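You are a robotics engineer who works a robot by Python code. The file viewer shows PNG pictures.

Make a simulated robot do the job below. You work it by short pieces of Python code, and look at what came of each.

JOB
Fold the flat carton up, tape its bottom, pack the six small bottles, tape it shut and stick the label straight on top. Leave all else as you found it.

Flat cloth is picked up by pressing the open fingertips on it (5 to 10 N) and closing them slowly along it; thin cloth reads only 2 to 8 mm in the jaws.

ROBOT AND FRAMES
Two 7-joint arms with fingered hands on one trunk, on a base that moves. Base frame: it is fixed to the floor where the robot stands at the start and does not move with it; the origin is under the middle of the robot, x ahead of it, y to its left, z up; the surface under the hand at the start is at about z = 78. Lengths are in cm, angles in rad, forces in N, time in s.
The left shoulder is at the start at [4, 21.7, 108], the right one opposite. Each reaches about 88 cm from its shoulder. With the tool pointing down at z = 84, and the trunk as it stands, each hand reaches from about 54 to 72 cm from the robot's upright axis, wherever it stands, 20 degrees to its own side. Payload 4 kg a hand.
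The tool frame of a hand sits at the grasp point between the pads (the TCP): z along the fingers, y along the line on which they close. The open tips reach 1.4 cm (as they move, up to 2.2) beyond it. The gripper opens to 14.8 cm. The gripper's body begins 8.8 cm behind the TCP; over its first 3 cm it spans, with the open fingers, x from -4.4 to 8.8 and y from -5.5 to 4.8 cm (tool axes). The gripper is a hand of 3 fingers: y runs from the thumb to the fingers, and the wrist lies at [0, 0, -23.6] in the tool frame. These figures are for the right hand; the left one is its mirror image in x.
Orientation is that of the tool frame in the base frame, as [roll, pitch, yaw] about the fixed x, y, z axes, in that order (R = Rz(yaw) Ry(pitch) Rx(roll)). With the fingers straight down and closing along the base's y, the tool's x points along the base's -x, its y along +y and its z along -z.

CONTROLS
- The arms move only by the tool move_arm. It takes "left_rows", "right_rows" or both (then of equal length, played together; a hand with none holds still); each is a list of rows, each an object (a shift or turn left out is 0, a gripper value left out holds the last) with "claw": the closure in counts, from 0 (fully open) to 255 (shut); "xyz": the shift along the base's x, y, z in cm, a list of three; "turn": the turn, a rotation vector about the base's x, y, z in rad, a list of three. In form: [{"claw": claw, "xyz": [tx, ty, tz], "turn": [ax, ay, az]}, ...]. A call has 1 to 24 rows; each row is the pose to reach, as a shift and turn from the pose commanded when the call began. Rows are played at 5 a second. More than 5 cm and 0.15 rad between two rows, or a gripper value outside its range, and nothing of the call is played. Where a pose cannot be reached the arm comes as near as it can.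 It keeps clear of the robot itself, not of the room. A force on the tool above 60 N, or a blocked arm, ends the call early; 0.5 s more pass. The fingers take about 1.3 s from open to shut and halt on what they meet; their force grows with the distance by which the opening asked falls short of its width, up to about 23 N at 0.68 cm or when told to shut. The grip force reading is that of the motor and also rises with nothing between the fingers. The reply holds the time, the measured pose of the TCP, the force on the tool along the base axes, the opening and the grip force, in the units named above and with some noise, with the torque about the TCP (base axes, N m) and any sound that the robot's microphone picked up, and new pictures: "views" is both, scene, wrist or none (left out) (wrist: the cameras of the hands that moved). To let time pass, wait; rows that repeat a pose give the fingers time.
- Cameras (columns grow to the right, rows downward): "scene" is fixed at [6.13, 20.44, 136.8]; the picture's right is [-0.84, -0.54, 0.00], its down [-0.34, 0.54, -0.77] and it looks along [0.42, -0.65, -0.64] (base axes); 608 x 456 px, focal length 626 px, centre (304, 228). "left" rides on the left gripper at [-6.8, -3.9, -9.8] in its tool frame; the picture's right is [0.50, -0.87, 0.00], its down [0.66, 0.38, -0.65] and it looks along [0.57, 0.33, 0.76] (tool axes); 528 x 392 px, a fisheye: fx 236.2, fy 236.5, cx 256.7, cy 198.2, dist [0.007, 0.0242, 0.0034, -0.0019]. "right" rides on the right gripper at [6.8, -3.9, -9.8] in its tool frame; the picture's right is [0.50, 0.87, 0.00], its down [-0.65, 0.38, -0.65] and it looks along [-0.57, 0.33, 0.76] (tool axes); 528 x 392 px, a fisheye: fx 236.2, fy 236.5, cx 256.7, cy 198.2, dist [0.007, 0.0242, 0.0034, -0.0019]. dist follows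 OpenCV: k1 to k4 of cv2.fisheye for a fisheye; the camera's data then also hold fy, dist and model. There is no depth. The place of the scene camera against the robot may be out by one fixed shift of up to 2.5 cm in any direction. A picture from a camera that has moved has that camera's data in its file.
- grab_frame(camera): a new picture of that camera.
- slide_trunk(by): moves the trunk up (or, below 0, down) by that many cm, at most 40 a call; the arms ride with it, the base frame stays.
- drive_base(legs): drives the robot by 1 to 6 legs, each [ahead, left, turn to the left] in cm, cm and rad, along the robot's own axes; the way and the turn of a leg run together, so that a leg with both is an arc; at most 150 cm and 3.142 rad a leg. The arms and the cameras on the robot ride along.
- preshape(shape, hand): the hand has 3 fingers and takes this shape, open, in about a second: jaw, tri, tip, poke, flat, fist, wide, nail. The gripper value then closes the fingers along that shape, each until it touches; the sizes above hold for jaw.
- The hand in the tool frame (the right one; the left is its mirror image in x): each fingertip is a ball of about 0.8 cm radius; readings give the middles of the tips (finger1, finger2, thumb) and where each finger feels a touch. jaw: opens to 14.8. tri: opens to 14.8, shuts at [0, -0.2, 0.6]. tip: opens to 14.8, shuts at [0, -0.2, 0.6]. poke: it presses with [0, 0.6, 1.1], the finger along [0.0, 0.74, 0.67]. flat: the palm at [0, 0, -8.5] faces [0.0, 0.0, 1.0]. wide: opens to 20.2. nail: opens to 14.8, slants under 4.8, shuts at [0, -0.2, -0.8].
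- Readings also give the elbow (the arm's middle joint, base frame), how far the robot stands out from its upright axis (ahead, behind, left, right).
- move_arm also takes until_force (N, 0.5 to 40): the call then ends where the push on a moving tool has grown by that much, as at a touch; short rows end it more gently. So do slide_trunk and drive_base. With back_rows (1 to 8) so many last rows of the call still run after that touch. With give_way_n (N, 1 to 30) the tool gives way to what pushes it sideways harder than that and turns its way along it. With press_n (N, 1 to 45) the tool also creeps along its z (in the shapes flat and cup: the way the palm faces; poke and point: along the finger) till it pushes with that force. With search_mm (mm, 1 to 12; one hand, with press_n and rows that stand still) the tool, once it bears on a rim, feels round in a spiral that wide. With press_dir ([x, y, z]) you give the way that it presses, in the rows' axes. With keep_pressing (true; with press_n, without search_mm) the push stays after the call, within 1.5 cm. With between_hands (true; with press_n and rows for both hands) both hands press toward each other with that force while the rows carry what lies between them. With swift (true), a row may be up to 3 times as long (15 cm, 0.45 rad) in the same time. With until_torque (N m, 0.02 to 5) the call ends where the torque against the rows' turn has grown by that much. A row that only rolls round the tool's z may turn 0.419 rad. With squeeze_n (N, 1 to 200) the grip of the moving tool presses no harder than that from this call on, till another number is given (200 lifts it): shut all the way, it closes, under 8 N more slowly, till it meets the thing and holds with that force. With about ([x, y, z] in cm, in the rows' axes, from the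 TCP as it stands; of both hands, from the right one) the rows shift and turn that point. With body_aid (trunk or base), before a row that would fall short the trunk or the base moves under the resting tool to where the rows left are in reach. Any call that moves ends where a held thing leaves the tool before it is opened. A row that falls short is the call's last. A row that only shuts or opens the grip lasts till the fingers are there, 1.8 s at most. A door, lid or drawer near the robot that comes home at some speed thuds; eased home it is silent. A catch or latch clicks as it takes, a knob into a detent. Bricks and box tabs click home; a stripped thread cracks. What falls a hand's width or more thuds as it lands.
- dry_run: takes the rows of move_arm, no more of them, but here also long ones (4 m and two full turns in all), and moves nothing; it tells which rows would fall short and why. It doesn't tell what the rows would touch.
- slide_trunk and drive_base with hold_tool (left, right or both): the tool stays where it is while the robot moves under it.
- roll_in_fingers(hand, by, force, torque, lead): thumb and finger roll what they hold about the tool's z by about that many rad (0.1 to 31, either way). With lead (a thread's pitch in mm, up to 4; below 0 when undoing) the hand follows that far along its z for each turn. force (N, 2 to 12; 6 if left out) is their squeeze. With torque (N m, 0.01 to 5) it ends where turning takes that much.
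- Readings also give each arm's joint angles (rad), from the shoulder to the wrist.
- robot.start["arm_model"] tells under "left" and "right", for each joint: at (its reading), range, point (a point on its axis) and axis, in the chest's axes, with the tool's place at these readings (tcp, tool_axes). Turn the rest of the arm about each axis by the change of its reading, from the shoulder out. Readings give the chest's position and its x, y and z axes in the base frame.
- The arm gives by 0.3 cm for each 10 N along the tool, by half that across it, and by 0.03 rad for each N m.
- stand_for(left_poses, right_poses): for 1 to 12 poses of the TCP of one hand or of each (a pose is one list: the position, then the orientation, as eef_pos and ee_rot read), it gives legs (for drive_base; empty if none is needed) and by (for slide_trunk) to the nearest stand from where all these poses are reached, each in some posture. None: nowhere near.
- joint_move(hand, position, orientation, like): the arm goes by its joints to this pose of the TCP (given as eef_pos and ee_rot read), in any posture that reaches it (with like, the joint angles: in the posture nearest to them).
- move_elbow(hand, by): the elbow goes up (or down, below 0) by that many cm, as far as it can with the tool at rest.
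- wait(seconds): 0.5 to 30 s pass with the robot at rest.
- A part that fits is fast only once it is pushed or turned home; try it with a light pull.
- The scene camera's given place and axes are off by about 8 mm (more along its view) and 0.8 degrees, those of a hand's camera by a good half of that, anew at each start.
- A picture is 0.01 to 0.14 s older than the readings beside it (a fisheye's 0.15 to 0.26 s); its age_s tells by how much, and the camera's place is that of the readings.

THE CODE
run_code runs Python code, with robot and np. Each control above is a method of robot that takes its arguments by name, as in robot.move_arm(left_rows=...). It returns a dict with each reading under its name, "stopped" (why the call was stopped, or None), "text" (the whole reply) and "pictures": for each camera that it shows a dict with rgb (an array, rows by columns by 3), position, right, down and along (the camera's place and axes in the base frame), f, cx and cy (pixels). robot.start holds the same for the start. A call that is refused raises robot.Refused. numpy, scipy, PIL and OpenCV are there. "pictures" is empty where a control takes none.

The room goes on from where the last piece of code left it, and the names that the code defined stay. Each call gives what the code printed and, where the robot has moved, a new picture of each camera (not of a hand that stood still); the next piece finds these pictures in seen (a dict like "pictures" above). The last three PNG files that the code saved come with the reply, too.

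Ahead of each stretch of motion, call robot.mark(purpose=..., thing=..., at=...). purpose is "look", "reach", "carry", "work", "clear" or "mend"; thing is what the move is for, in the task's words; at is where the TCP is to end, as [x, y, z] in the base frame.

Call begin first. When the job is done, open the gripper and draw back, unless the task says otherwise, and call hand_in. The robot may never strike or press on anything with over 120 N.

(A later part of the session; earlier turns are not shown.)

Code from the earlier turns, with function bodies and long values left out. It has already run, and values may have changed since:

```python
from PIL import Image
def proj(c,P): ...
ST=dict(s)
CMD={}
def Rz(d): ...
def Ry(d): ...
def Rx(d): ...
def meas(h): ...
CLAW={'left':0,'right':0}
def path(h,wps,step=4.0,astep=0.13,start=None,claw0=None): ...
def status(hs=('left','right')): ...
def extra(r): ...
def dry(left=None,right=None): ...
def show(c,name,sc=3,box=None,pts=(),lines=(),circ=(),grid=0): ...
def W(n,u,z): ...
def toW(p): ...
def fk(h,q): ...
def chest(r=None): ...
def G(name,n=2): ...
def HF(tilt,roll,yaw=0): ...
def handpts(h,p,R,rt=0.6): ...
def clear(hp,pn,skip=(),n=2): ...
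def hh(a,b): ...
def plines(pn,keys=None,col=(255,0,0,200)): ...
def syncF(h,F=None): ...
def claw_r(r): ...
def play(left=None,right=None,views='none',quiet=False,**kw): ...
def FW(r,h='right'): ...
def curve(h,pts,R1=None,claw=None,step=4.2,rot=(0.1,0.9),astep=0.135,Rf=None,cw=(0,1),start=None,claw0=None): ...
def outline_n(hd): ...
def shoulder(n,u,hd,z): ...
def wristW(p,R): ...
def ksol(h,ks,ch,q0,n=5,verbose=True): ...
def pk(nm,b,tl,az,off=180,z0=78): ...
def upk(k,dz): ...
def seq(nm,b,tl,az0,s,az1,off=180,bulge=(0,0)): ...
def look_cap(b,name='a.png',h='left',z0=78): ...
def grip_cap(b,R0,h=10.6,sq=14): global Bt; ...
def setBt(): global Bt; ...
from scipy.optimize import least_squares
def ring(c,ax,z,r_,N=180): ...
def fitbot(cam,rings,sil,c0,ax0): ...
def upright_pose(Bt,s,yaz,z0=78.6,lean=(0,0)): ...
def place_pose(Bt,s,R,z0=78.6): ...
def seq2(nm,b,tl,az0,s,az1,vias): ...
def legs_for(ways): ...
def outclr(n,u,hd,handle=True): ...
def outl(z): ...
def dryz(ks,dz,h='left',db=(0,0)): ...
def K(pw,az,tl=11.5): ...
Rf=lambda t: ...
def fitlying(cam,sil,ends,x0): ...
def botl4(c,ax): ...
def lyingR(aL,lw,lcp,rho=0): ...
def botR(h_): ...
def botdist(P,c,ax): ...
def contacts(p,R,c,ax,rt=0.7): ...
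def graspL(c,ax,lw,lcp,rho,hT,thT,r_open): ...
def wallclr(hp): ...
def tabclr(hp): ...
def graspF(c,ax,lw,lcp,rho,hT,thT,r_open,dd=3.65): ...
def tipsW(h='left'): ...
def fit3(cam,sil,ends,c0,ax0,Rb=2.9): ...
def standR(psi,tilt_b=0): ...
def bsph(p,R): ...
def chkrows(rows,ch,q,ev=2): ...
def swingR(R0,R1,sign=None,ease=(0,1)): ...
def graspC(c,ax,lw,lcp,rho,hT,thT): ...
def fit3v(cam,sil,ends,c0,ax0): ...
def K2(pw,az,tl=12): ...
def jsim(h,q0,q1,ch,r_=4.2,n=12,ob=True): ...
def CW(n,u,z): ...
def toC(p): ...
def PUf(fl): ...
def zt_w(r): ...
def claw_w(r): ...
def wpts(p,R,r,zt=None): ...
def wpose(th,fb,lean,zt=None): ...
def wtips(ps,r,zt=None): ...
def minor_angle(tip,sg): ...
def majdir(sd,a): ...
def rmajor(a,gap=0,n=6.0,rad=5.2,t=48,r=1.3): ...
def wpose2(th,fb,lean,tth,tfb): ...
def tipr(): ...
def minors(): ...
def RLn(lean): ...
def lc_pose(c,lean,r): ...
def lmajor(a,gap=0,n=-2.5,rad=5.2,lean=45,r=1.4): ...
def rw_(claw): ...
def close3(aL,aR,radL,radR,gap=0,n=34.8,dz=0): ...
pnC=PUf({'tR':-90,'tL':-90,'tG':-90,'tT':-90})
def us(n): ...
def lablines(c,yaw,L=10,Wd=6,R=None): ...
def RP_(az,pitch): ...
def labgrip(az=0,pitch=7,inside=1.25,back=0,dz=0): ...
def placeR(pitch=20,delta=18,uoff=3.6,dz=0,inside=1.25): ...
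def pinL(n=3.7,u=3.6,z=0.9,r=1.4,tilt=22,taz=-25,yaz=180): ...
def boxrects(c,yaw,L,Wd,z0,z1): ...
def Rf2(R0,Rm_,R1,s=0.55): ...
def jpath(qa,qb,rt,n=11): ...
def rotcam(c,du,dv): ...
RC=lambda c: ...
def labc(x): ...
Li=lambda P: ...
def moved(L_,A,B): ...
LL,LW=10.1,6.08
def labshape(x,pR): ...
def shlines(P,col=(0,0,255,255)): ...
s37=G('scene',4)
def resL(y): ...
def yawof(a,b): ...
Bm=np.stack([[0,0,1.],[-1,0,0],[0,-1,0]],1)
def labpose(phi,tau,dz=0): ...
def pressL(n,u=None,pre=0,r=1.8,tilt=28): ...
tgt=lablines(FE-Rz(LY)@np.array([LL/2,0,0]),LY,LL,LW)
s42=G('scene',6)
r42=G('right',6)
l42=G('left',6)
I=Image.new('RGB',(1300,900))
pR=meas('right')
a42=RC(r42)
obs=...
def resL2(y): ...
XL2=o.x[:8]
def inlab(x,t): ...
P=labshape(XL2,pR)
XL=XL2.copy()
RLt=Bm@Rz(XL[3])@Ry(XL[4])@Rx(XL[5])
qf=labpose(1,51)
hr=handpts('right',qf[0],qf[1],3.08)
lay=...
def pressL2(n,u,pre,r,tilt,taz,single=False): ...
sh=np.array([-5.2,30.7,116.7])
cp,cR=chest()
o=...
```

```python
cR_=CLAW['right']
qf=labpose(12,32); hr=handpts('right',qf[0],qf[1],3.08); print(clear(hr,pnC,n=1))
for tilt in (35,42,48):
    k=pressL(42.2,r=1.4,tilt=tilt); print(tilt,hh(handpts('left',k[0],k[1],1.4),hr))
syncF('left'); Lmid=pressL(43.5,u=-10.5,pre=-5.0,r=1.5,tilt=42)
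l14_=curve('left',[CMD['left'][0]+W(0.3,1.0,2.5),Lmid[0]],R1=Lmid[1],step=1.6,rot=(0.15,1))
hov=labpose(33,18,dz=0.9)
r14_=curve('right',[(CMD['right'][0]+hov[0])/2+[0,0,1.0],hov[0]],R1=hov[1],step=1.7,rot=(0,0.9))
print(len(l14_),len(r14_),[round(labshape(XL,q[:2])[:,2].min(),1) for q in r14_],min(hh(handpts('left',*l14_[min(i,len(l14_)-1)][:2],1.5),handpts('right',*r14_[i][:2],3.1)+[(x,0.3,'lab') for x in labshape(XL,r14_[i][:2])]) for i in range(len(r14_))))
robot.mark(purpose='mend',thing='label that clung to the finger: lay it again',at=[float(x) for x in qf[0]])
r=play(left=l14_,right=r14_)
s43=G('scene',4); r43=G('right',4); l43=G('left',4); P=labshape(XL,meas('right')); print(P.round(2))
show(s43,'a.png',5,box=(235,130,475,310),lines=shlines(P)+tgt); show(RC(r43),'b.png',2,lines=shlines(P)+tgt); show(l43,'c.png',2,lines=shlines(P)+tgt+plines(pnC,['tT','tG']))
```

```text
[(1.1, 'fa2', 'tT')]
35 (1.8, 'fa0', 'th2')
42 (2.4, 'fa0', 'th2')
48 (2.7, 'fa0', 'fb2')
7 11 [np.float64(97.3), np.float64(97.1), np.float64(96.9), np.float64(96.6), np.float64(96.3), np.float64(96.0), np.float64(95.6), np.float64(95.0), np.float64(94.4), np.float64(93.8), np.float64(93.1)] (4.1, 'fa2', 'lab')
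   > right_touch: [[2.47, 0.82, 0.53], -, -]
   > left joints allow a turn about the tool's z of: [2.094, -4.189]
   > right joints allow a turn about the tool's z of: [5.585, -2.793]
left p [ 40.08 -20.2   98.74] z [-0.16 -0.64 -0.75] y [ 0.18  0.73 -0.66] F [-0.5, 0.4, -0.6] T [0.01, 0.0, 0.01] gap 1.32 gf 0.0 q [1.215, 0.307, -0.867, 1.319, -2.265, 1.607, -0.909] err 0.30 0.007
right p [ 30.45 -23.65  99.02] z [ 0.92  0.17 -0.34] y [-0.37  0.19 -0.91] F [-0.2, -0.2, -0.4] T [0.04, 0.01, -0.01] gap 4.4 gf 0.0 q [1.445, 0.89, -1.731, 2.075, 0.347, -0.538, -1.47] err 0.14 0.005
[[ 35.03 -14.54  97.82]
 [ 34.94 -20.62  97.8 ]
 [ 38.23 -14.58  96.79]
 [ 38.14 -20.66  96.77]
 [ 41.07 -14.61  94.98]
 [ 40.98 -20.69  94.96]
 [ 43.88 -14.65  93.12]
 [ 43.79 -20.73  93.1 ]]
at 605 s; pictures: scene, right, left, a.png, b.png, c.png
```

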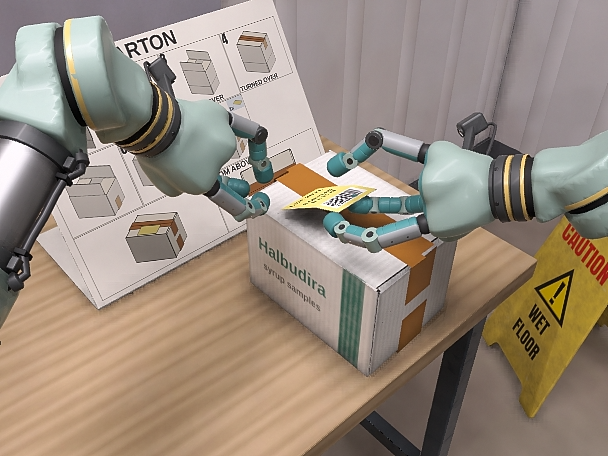

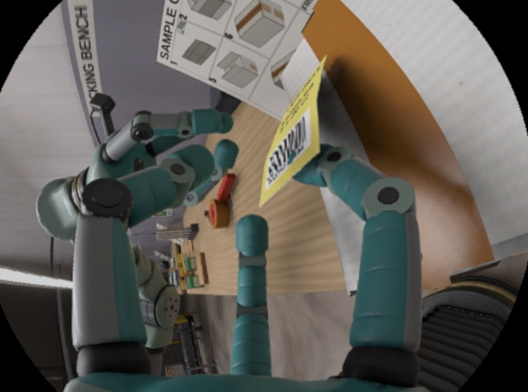

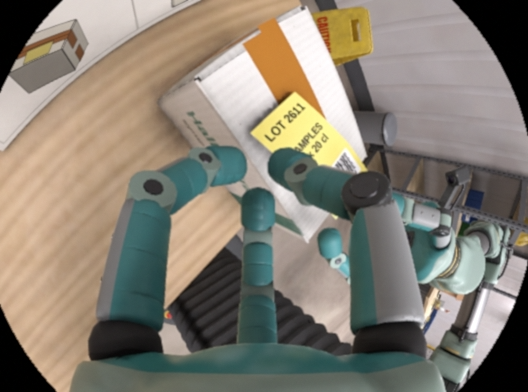

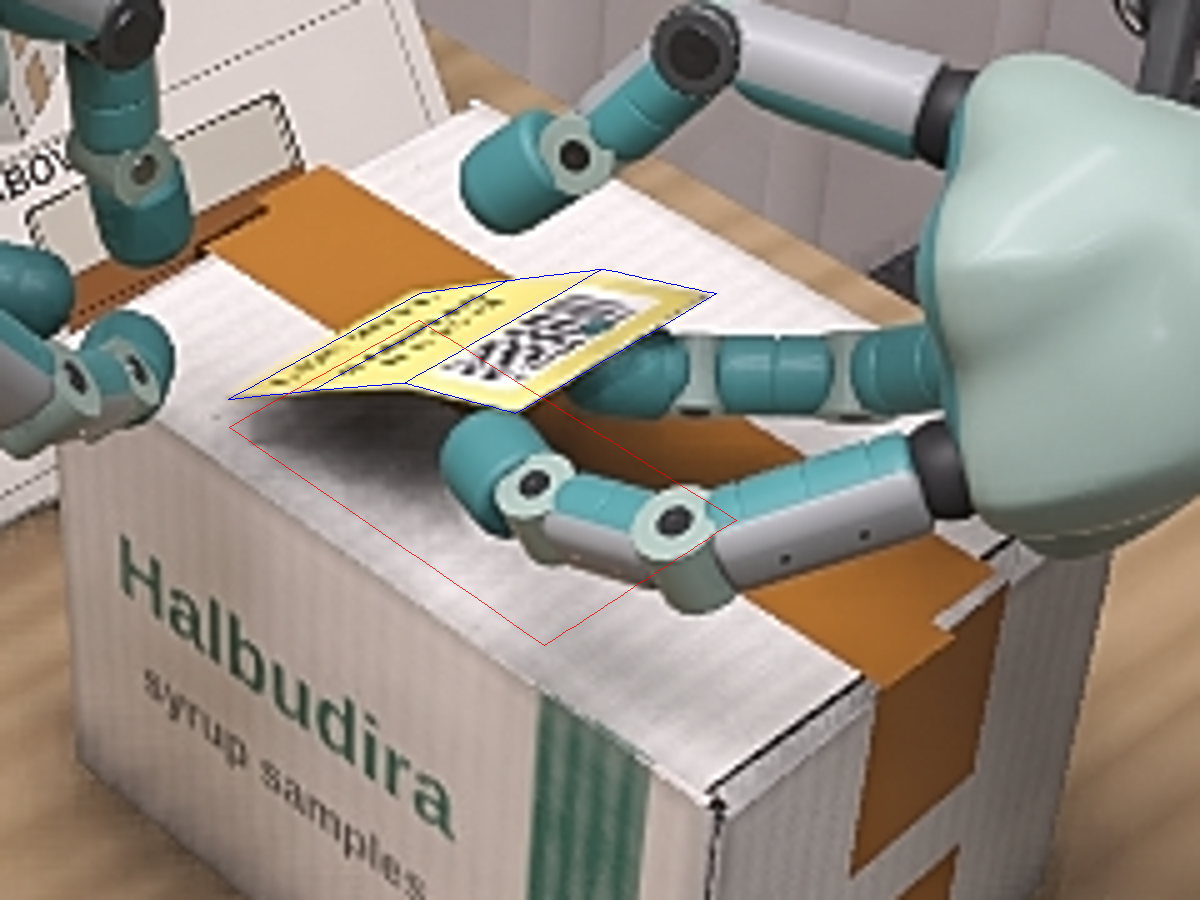

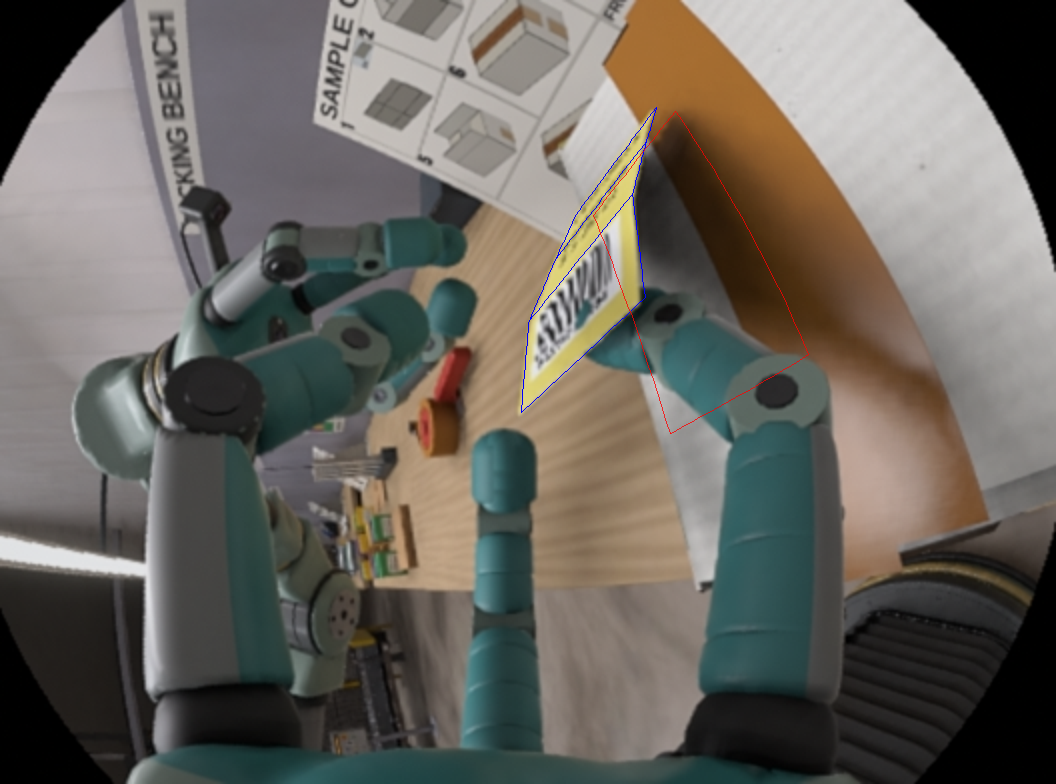

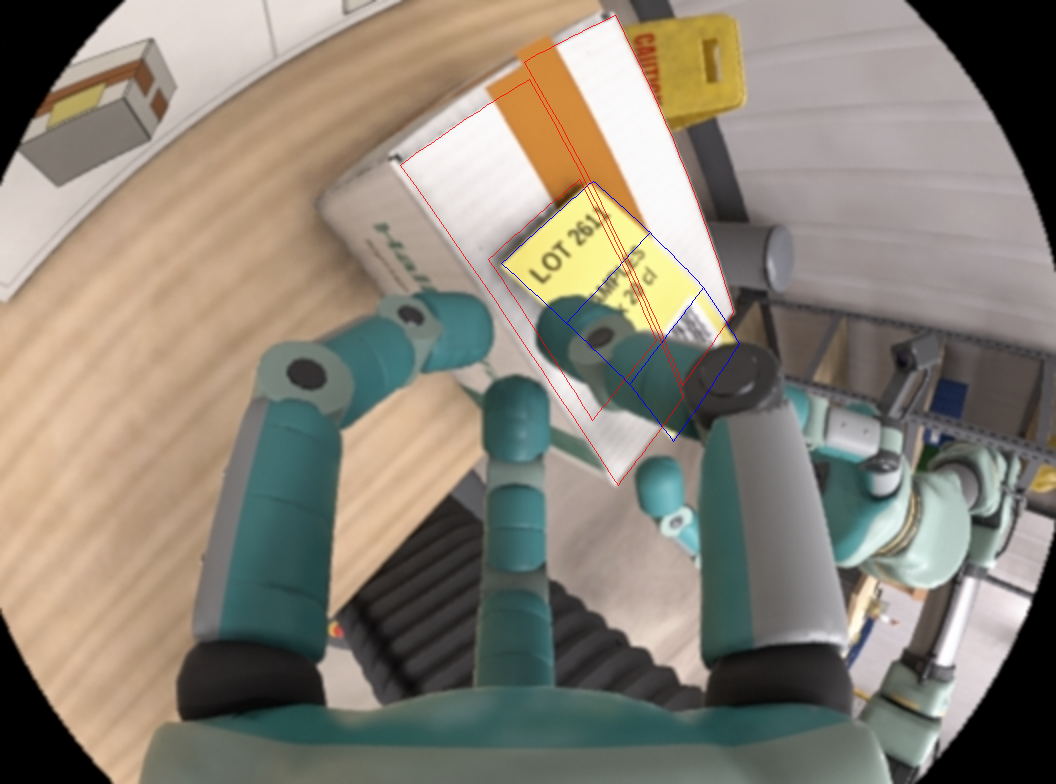

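```python
lay=[labpose(33,18,dz=0.45)+(cR_,),labpose(33,18)+(cR_,)]+[labpose(33-22*t,18+15*t)+(cR_,) for t in np.linspace(0,1,9)[1:]]
Lpre=pressL(42.35,pre=-2.0,r=1.5,tilt=42); LP1=pressL(42.25,pre=-0.5,r=1.5,tilt=42)
l15_=[(CMD['left'][0],CMD['left'][1],CLAW['left'])]*5+curve('left',[pressL(42.8,u=-15.3,pre=-3.8,r=1.5,tilt=42)[0],Lpre[0],LP1[0]],R1=Lpre[1],step=1.2)
r=play(left=l15_,right=lay,quiet=True); extra(r)
r=play(left=[LP1]*10,press_n=18,press_dir=[0,0,-1],keep_pressing=True); status(['right']); print([t.round(2) for t in tipsW('left')],[t.round(2) for t in tipsW('right')])
s44=G('scene',3); r44=G('right',3); l44=G('left',3)
show(s44,'a.png',5,box=(235,130,475,310),lines=tgt); show(RC(r44),'b.png',4,box=(170,10,420,260),lines=tgt); show(l44,'c.png',2,lines=tgt)
```

```text
> right_touch: [[2.59, 0.84, 0.57], -, -]
   > left joints allow a turn about the tool's z of: [2.269, -4.189]
   > right joints allow a turn about the tool's z of: [5.236, -2.618]
   > left_mean force: [0.32, 1.6, 14.98]
   > left_still pressing with: 18
   > left_touch: [[-0.83, 1.07, 1.43], [0.84, 0.98, 1.39], -]
   > right_mean force: [0.2, -0.13, -0.1]
   > left joints allow a turn about the tool's z of: [2.094, -4.189]
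left p [ 37.34 -27.03  93.96] z [-0.16 -0.66 -0.74] y [ 0.18  0.71 -0.67] F [0.7, 0.4, 21.1] T [-0.05, 0.02, 0.06] gap 1.35 gf 0.0 q [1.164, 0.124, -0.883, 1.122, -2.325, 1.461, -0.923] err 0.60 0.012
right p [ 30.18 -23.72  96.77] z [ 0.81  0.19 -0.55] y [-0.58  0.24 -0.78] F [0.2, -0.8, 0.5] T [0.0, 0.01, -0.01] gap 4.4 gf 0.1 q [1.719, 0.794, -2.03, 1.995, 0.724, -0.461, -1.562] err 0.32 0.004
[array([ 43.71, -17.84,  93.11]), array([ 41.14, -17.83,  93.23]), array([ 42.35, -19.44,  94.59])] [array([ 34.82, -18.42,  94.42]), array([ 33.63, -13.52,  96.04]), array([ 37.13, -16.44,  98.81])]
at 611 s; pictures: scene, right, left, a.png, b.png, c.png
```

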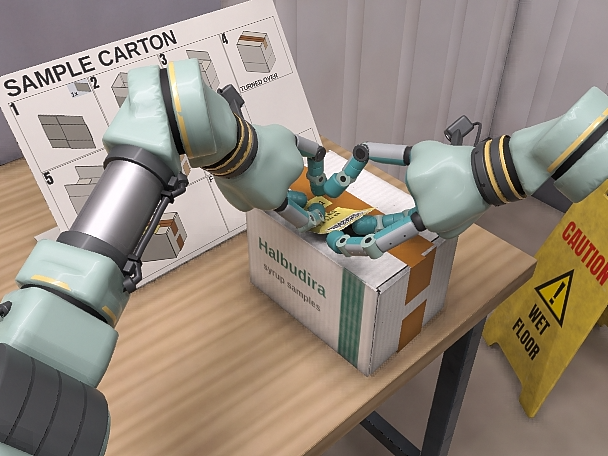

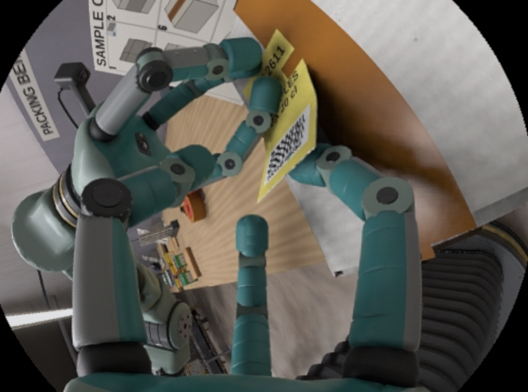

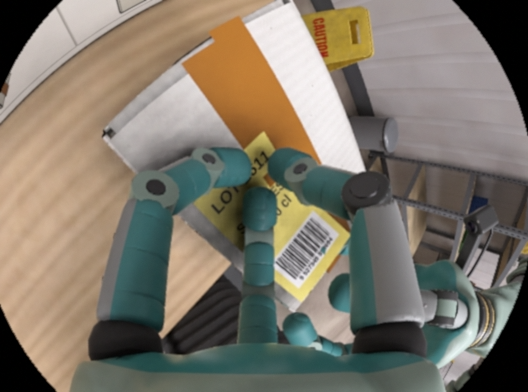

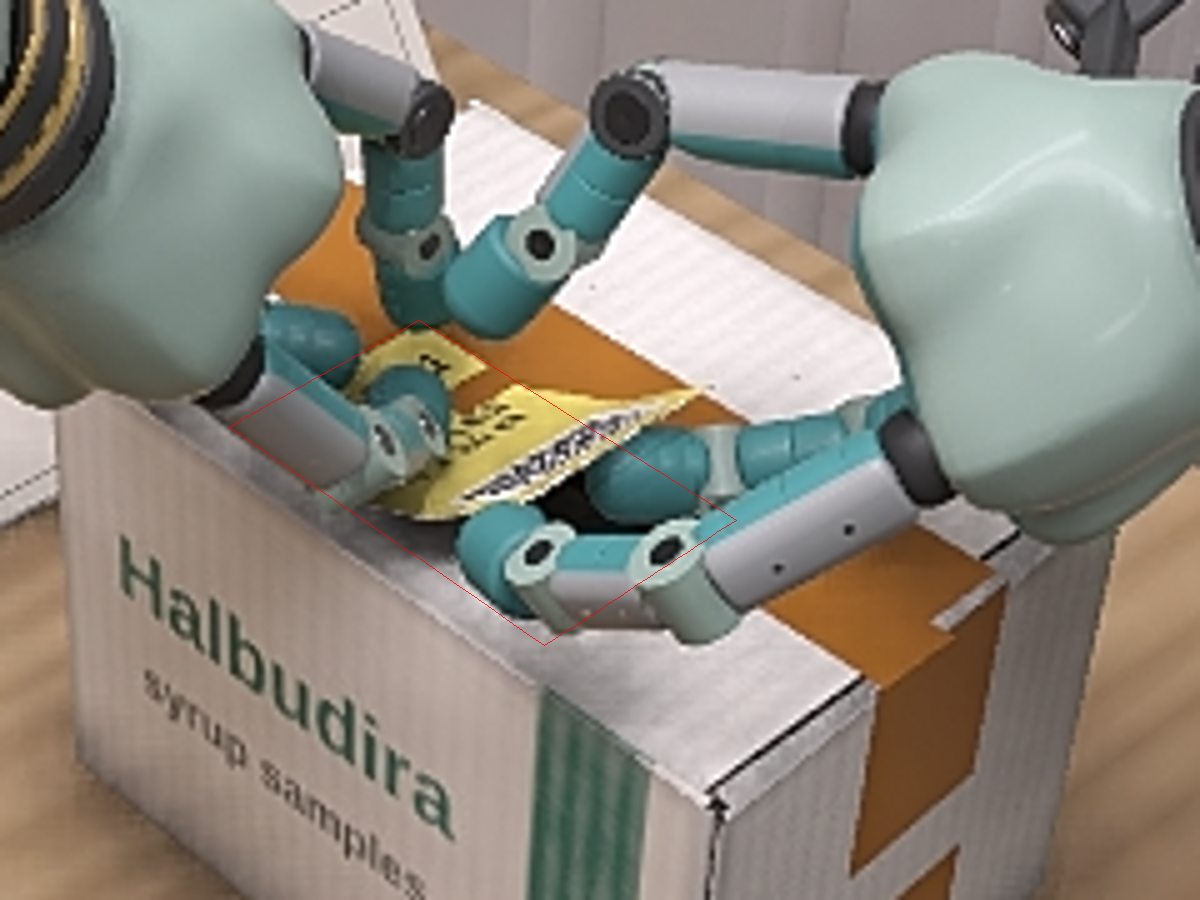

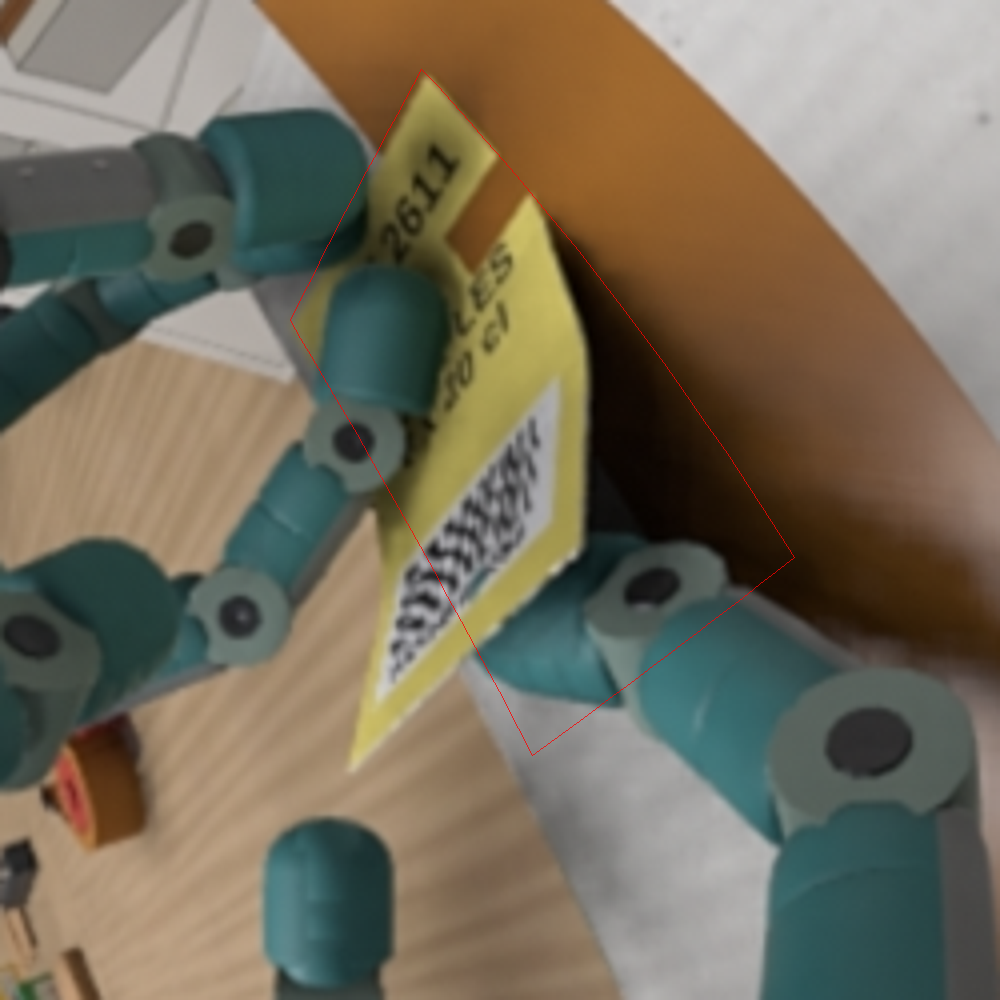

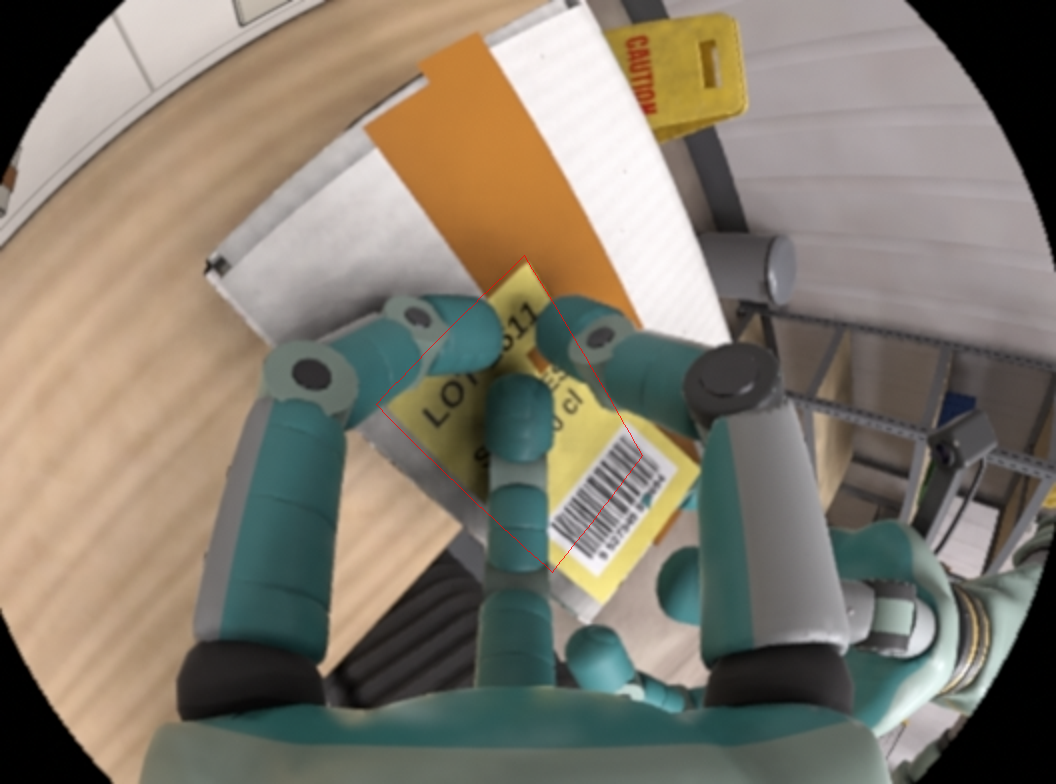

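```python
p,R=CMD['right']
robot.mark(purpose='mend',thing='label: slide the finger out from under it',at=[float(x) for x in p+W(-3,0,0)])
r=play(right=path('right',[(p+W(-0.7,0,-0.15),R,cR_,5),(None,None,None,4)])); print(FW(r),FW(r,'left'))
s45=G('scene',3); r45=G('right',3); l45=G('left',3)
show(s45,'a.png',5,box=(235,130,475,310),lines=tgt); show(RC(r45),'b.png',4,box=(170,10,420,260),lines=tgt); show(l45,'c.png',2,lines=tgt)
```

```text
> left_mean force: [-1.07, -2.2, 18.73]
   > left_still pressing with: 18
   > left_touch: [[-0.96, 1.13, 1.51], [0.76, 1.06, 1.52], -]
   > right_mean force: [0.05, -0.34, 0.12]
   > right joints allow a turn about the tool's z of: [5.236, -2.618]
right p [ 29.54 -23.52  96.48] z [ 0.81  0.19 -0.55] y [-0.58  0.24 -0.78] F [-0.5, 0.7, 0.4] T [0.03, -0.02, -0.02] gap 4.4 gf 0.0 q [1.709, 0.81, -2.019, 2.023, 0.712, -0.483, -1.548] err 0.17 0.004
[ 0.1 -0.3  0.1] [-0.5 -2.4 18.7]
at 613 s; pictures: scene, right, a.png, b.png, c.png
```

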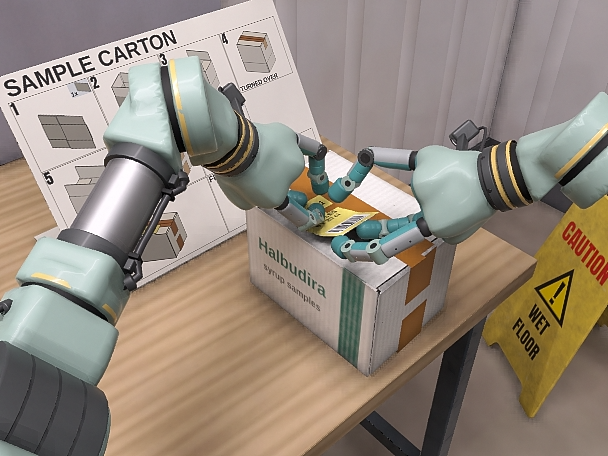

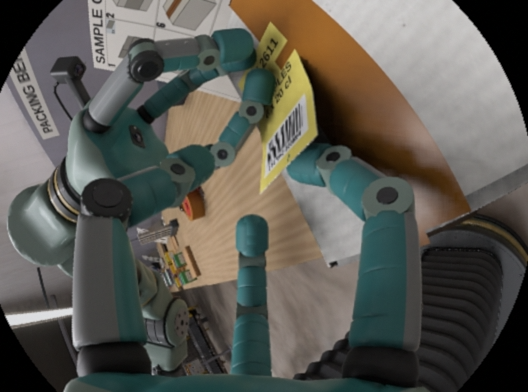

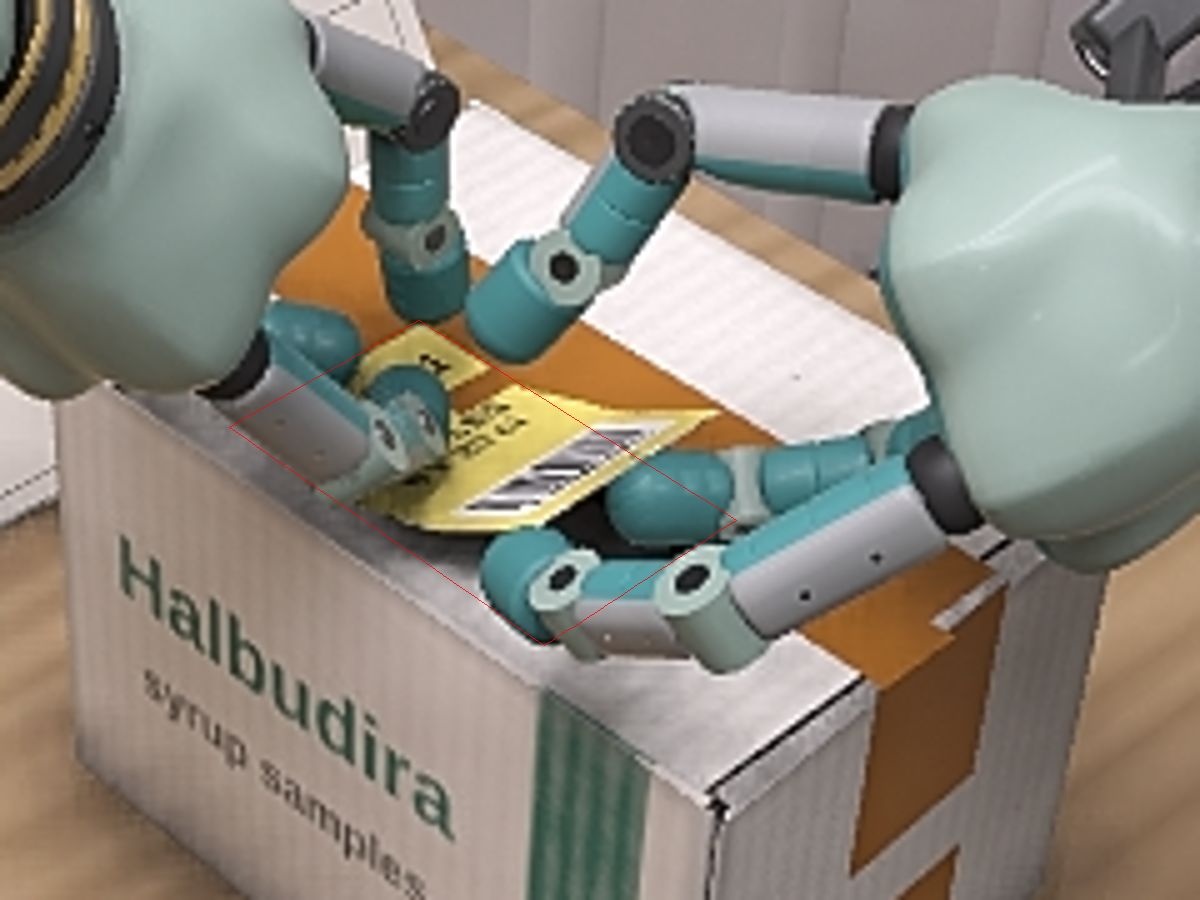

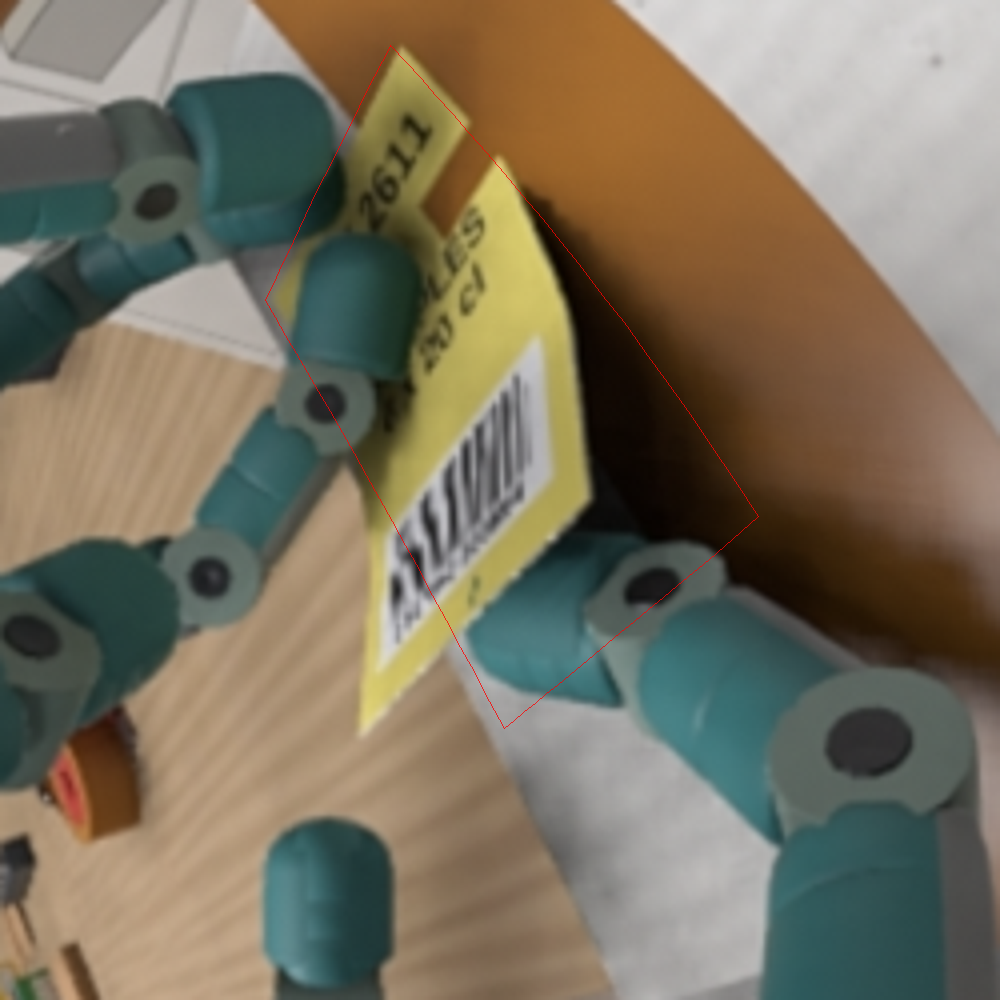

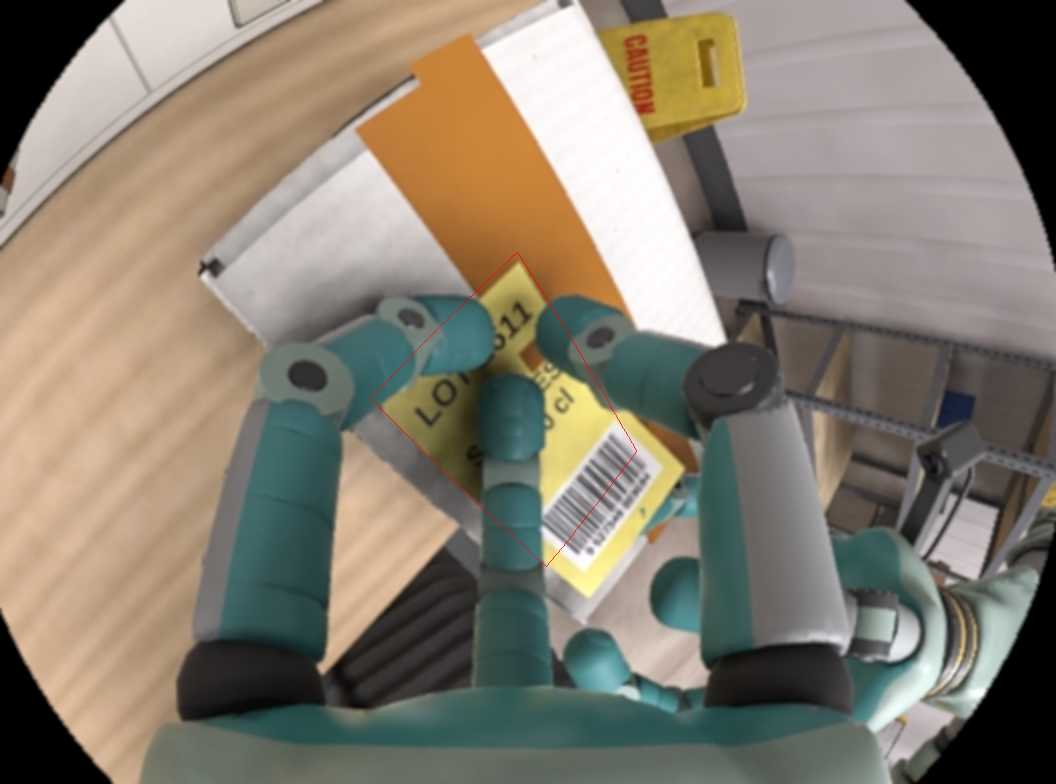

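```python
p,R=CMD['right']
r=play(right=path('right',[(p+W(-2.2,0,-0.3),R,cR_,7)])); print(FW(r),FW(r,'left'))
s46=G('scene',3); r46=G('right',3); l46=G('left',3)
show(s46,'a.png',5,box=(235,130,475,310),lines=tgt); show(RC(r46),'b.png',4,box=(170,0,420,250),lines=tgt); show(l46,'c.png',2,lines=tgt)
```

```text
> left_still pressing with: 18
   > left_touch: [[-0.91, 1.06, 1.46], [0.88, 1.13, 1.48], -]
   > right joints allow a turn about the tool's z of: [5.236, -2.443]
right p [ 27.31 -23.02  96.25] z [ 0.81  0.19 -0.55] y [-0.58  0.24 -0.78] F [-1.0, -0.9, -0.1] T [-0.02, 0.01, -0.01] gap 4.4 gf 0.1 q [1.686, 0.864, -2.005, 2.1, 0.679, -0.527, -1.525] err 0.28 0.004
[-0.8 -1.1 -0.1] [ 0.  -1.4 18.2]
at 615 s; pictures: scene, right, a.png, b.png, c.png
```

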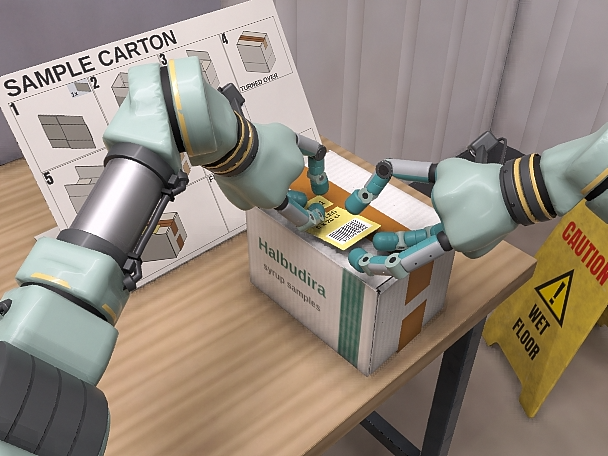

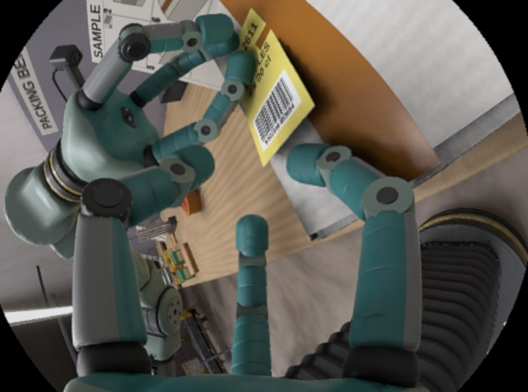

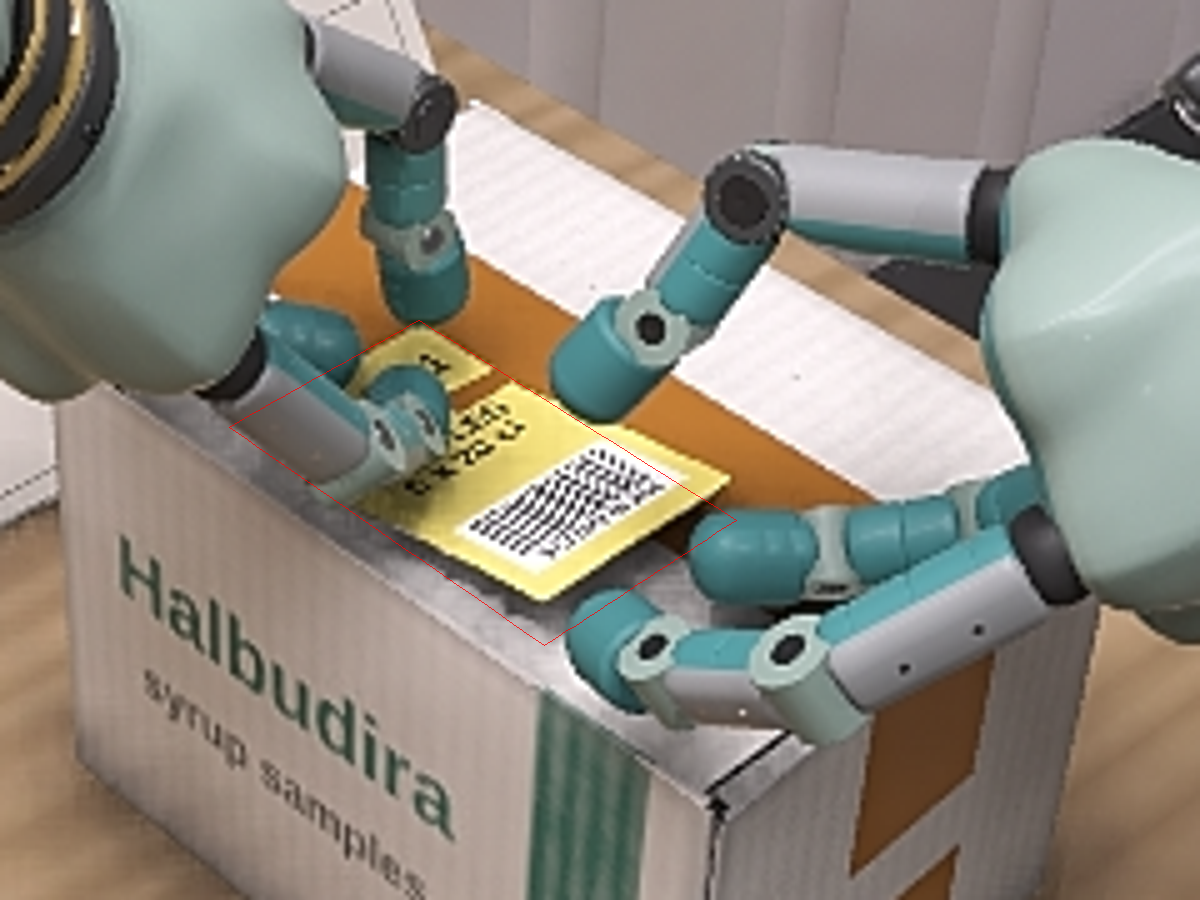

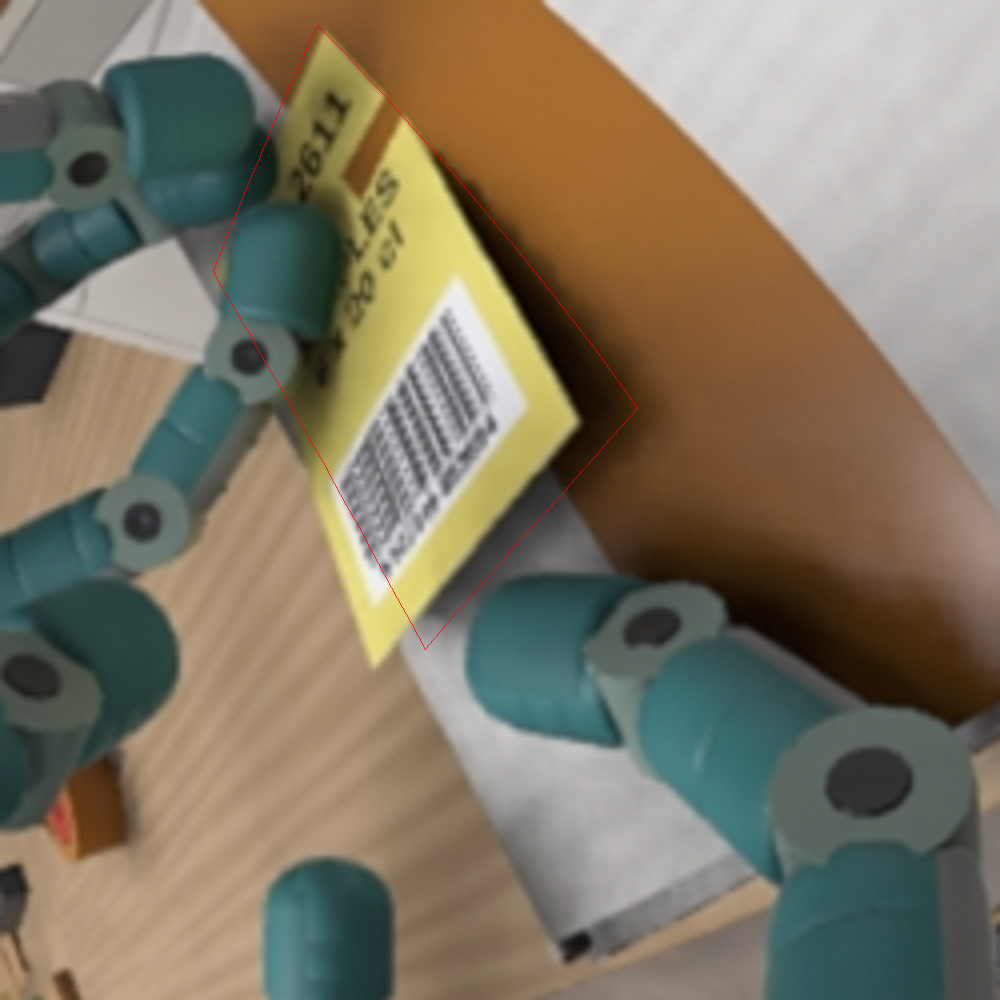

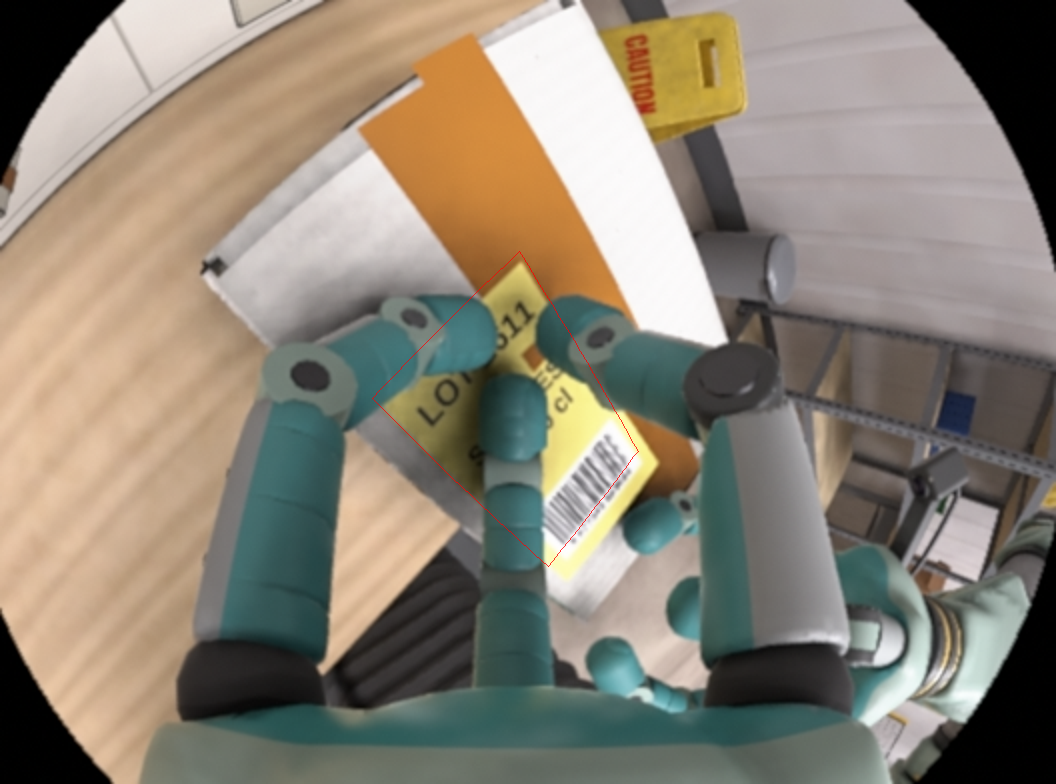

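```python
print(toW(CMD['right'][0]), toW(CMD['left'][0]))
print(tipsW('right'), tipsW('left'))
status()
print(ST['right_elbow'] if 'right_elbow' in ST else [k for k in ST])
cs=G('scene'); show(cs,'s.png',2,lines=tgt)
cr=G('right'); show(cr,'r.png',2)
cl=G('left'); show(cl,'l.png',2,lines=tgt)
```

```text
[ 31.94 -16.25  96.02] [ 42.25 -17.93  94.52]
[array([ 31.86, -18.39,  93.9 ]), array([ 30.67, -13.48,  95.52]), array([ 34.18, -16.4 ,  98.29])] [array([ 43.53, -17.72,  93.2 ]), array([ 41.08, -17.7 ,  93.13]), array([ 42.18, -19.44,  94.79])]
left p [ 37.18 -26.99  94.16] z [-0.16 -0.66 -0.74] y [ 0.18  0.71 -0.67] F [-0.3, -1.4, 18.2] T [-0.04, 0.02, 0.01] gap 1.27 gf 0.1 q [1.168, 0.124, -0.885, 1.124, -2.323, 1.466, -0.923] err 0.36 0.011
right p [ 27.31 -23.02  96.25] z [ 0.81  0.19 -0.55] y [-0.58  0.24 -0.78] F [-1.0, -0.9, -0.1] T [-0.02, 0.01, -0.01] gap 4.4 gf 0.1 q [1.686, 0.864, -2.005, 2.1, 0.679, -0.527, -1.525] err 0.28 0.004
[-14.75, -40.93, 118.87]
at 615 s; pictures: s.png, r.png, l.png
```

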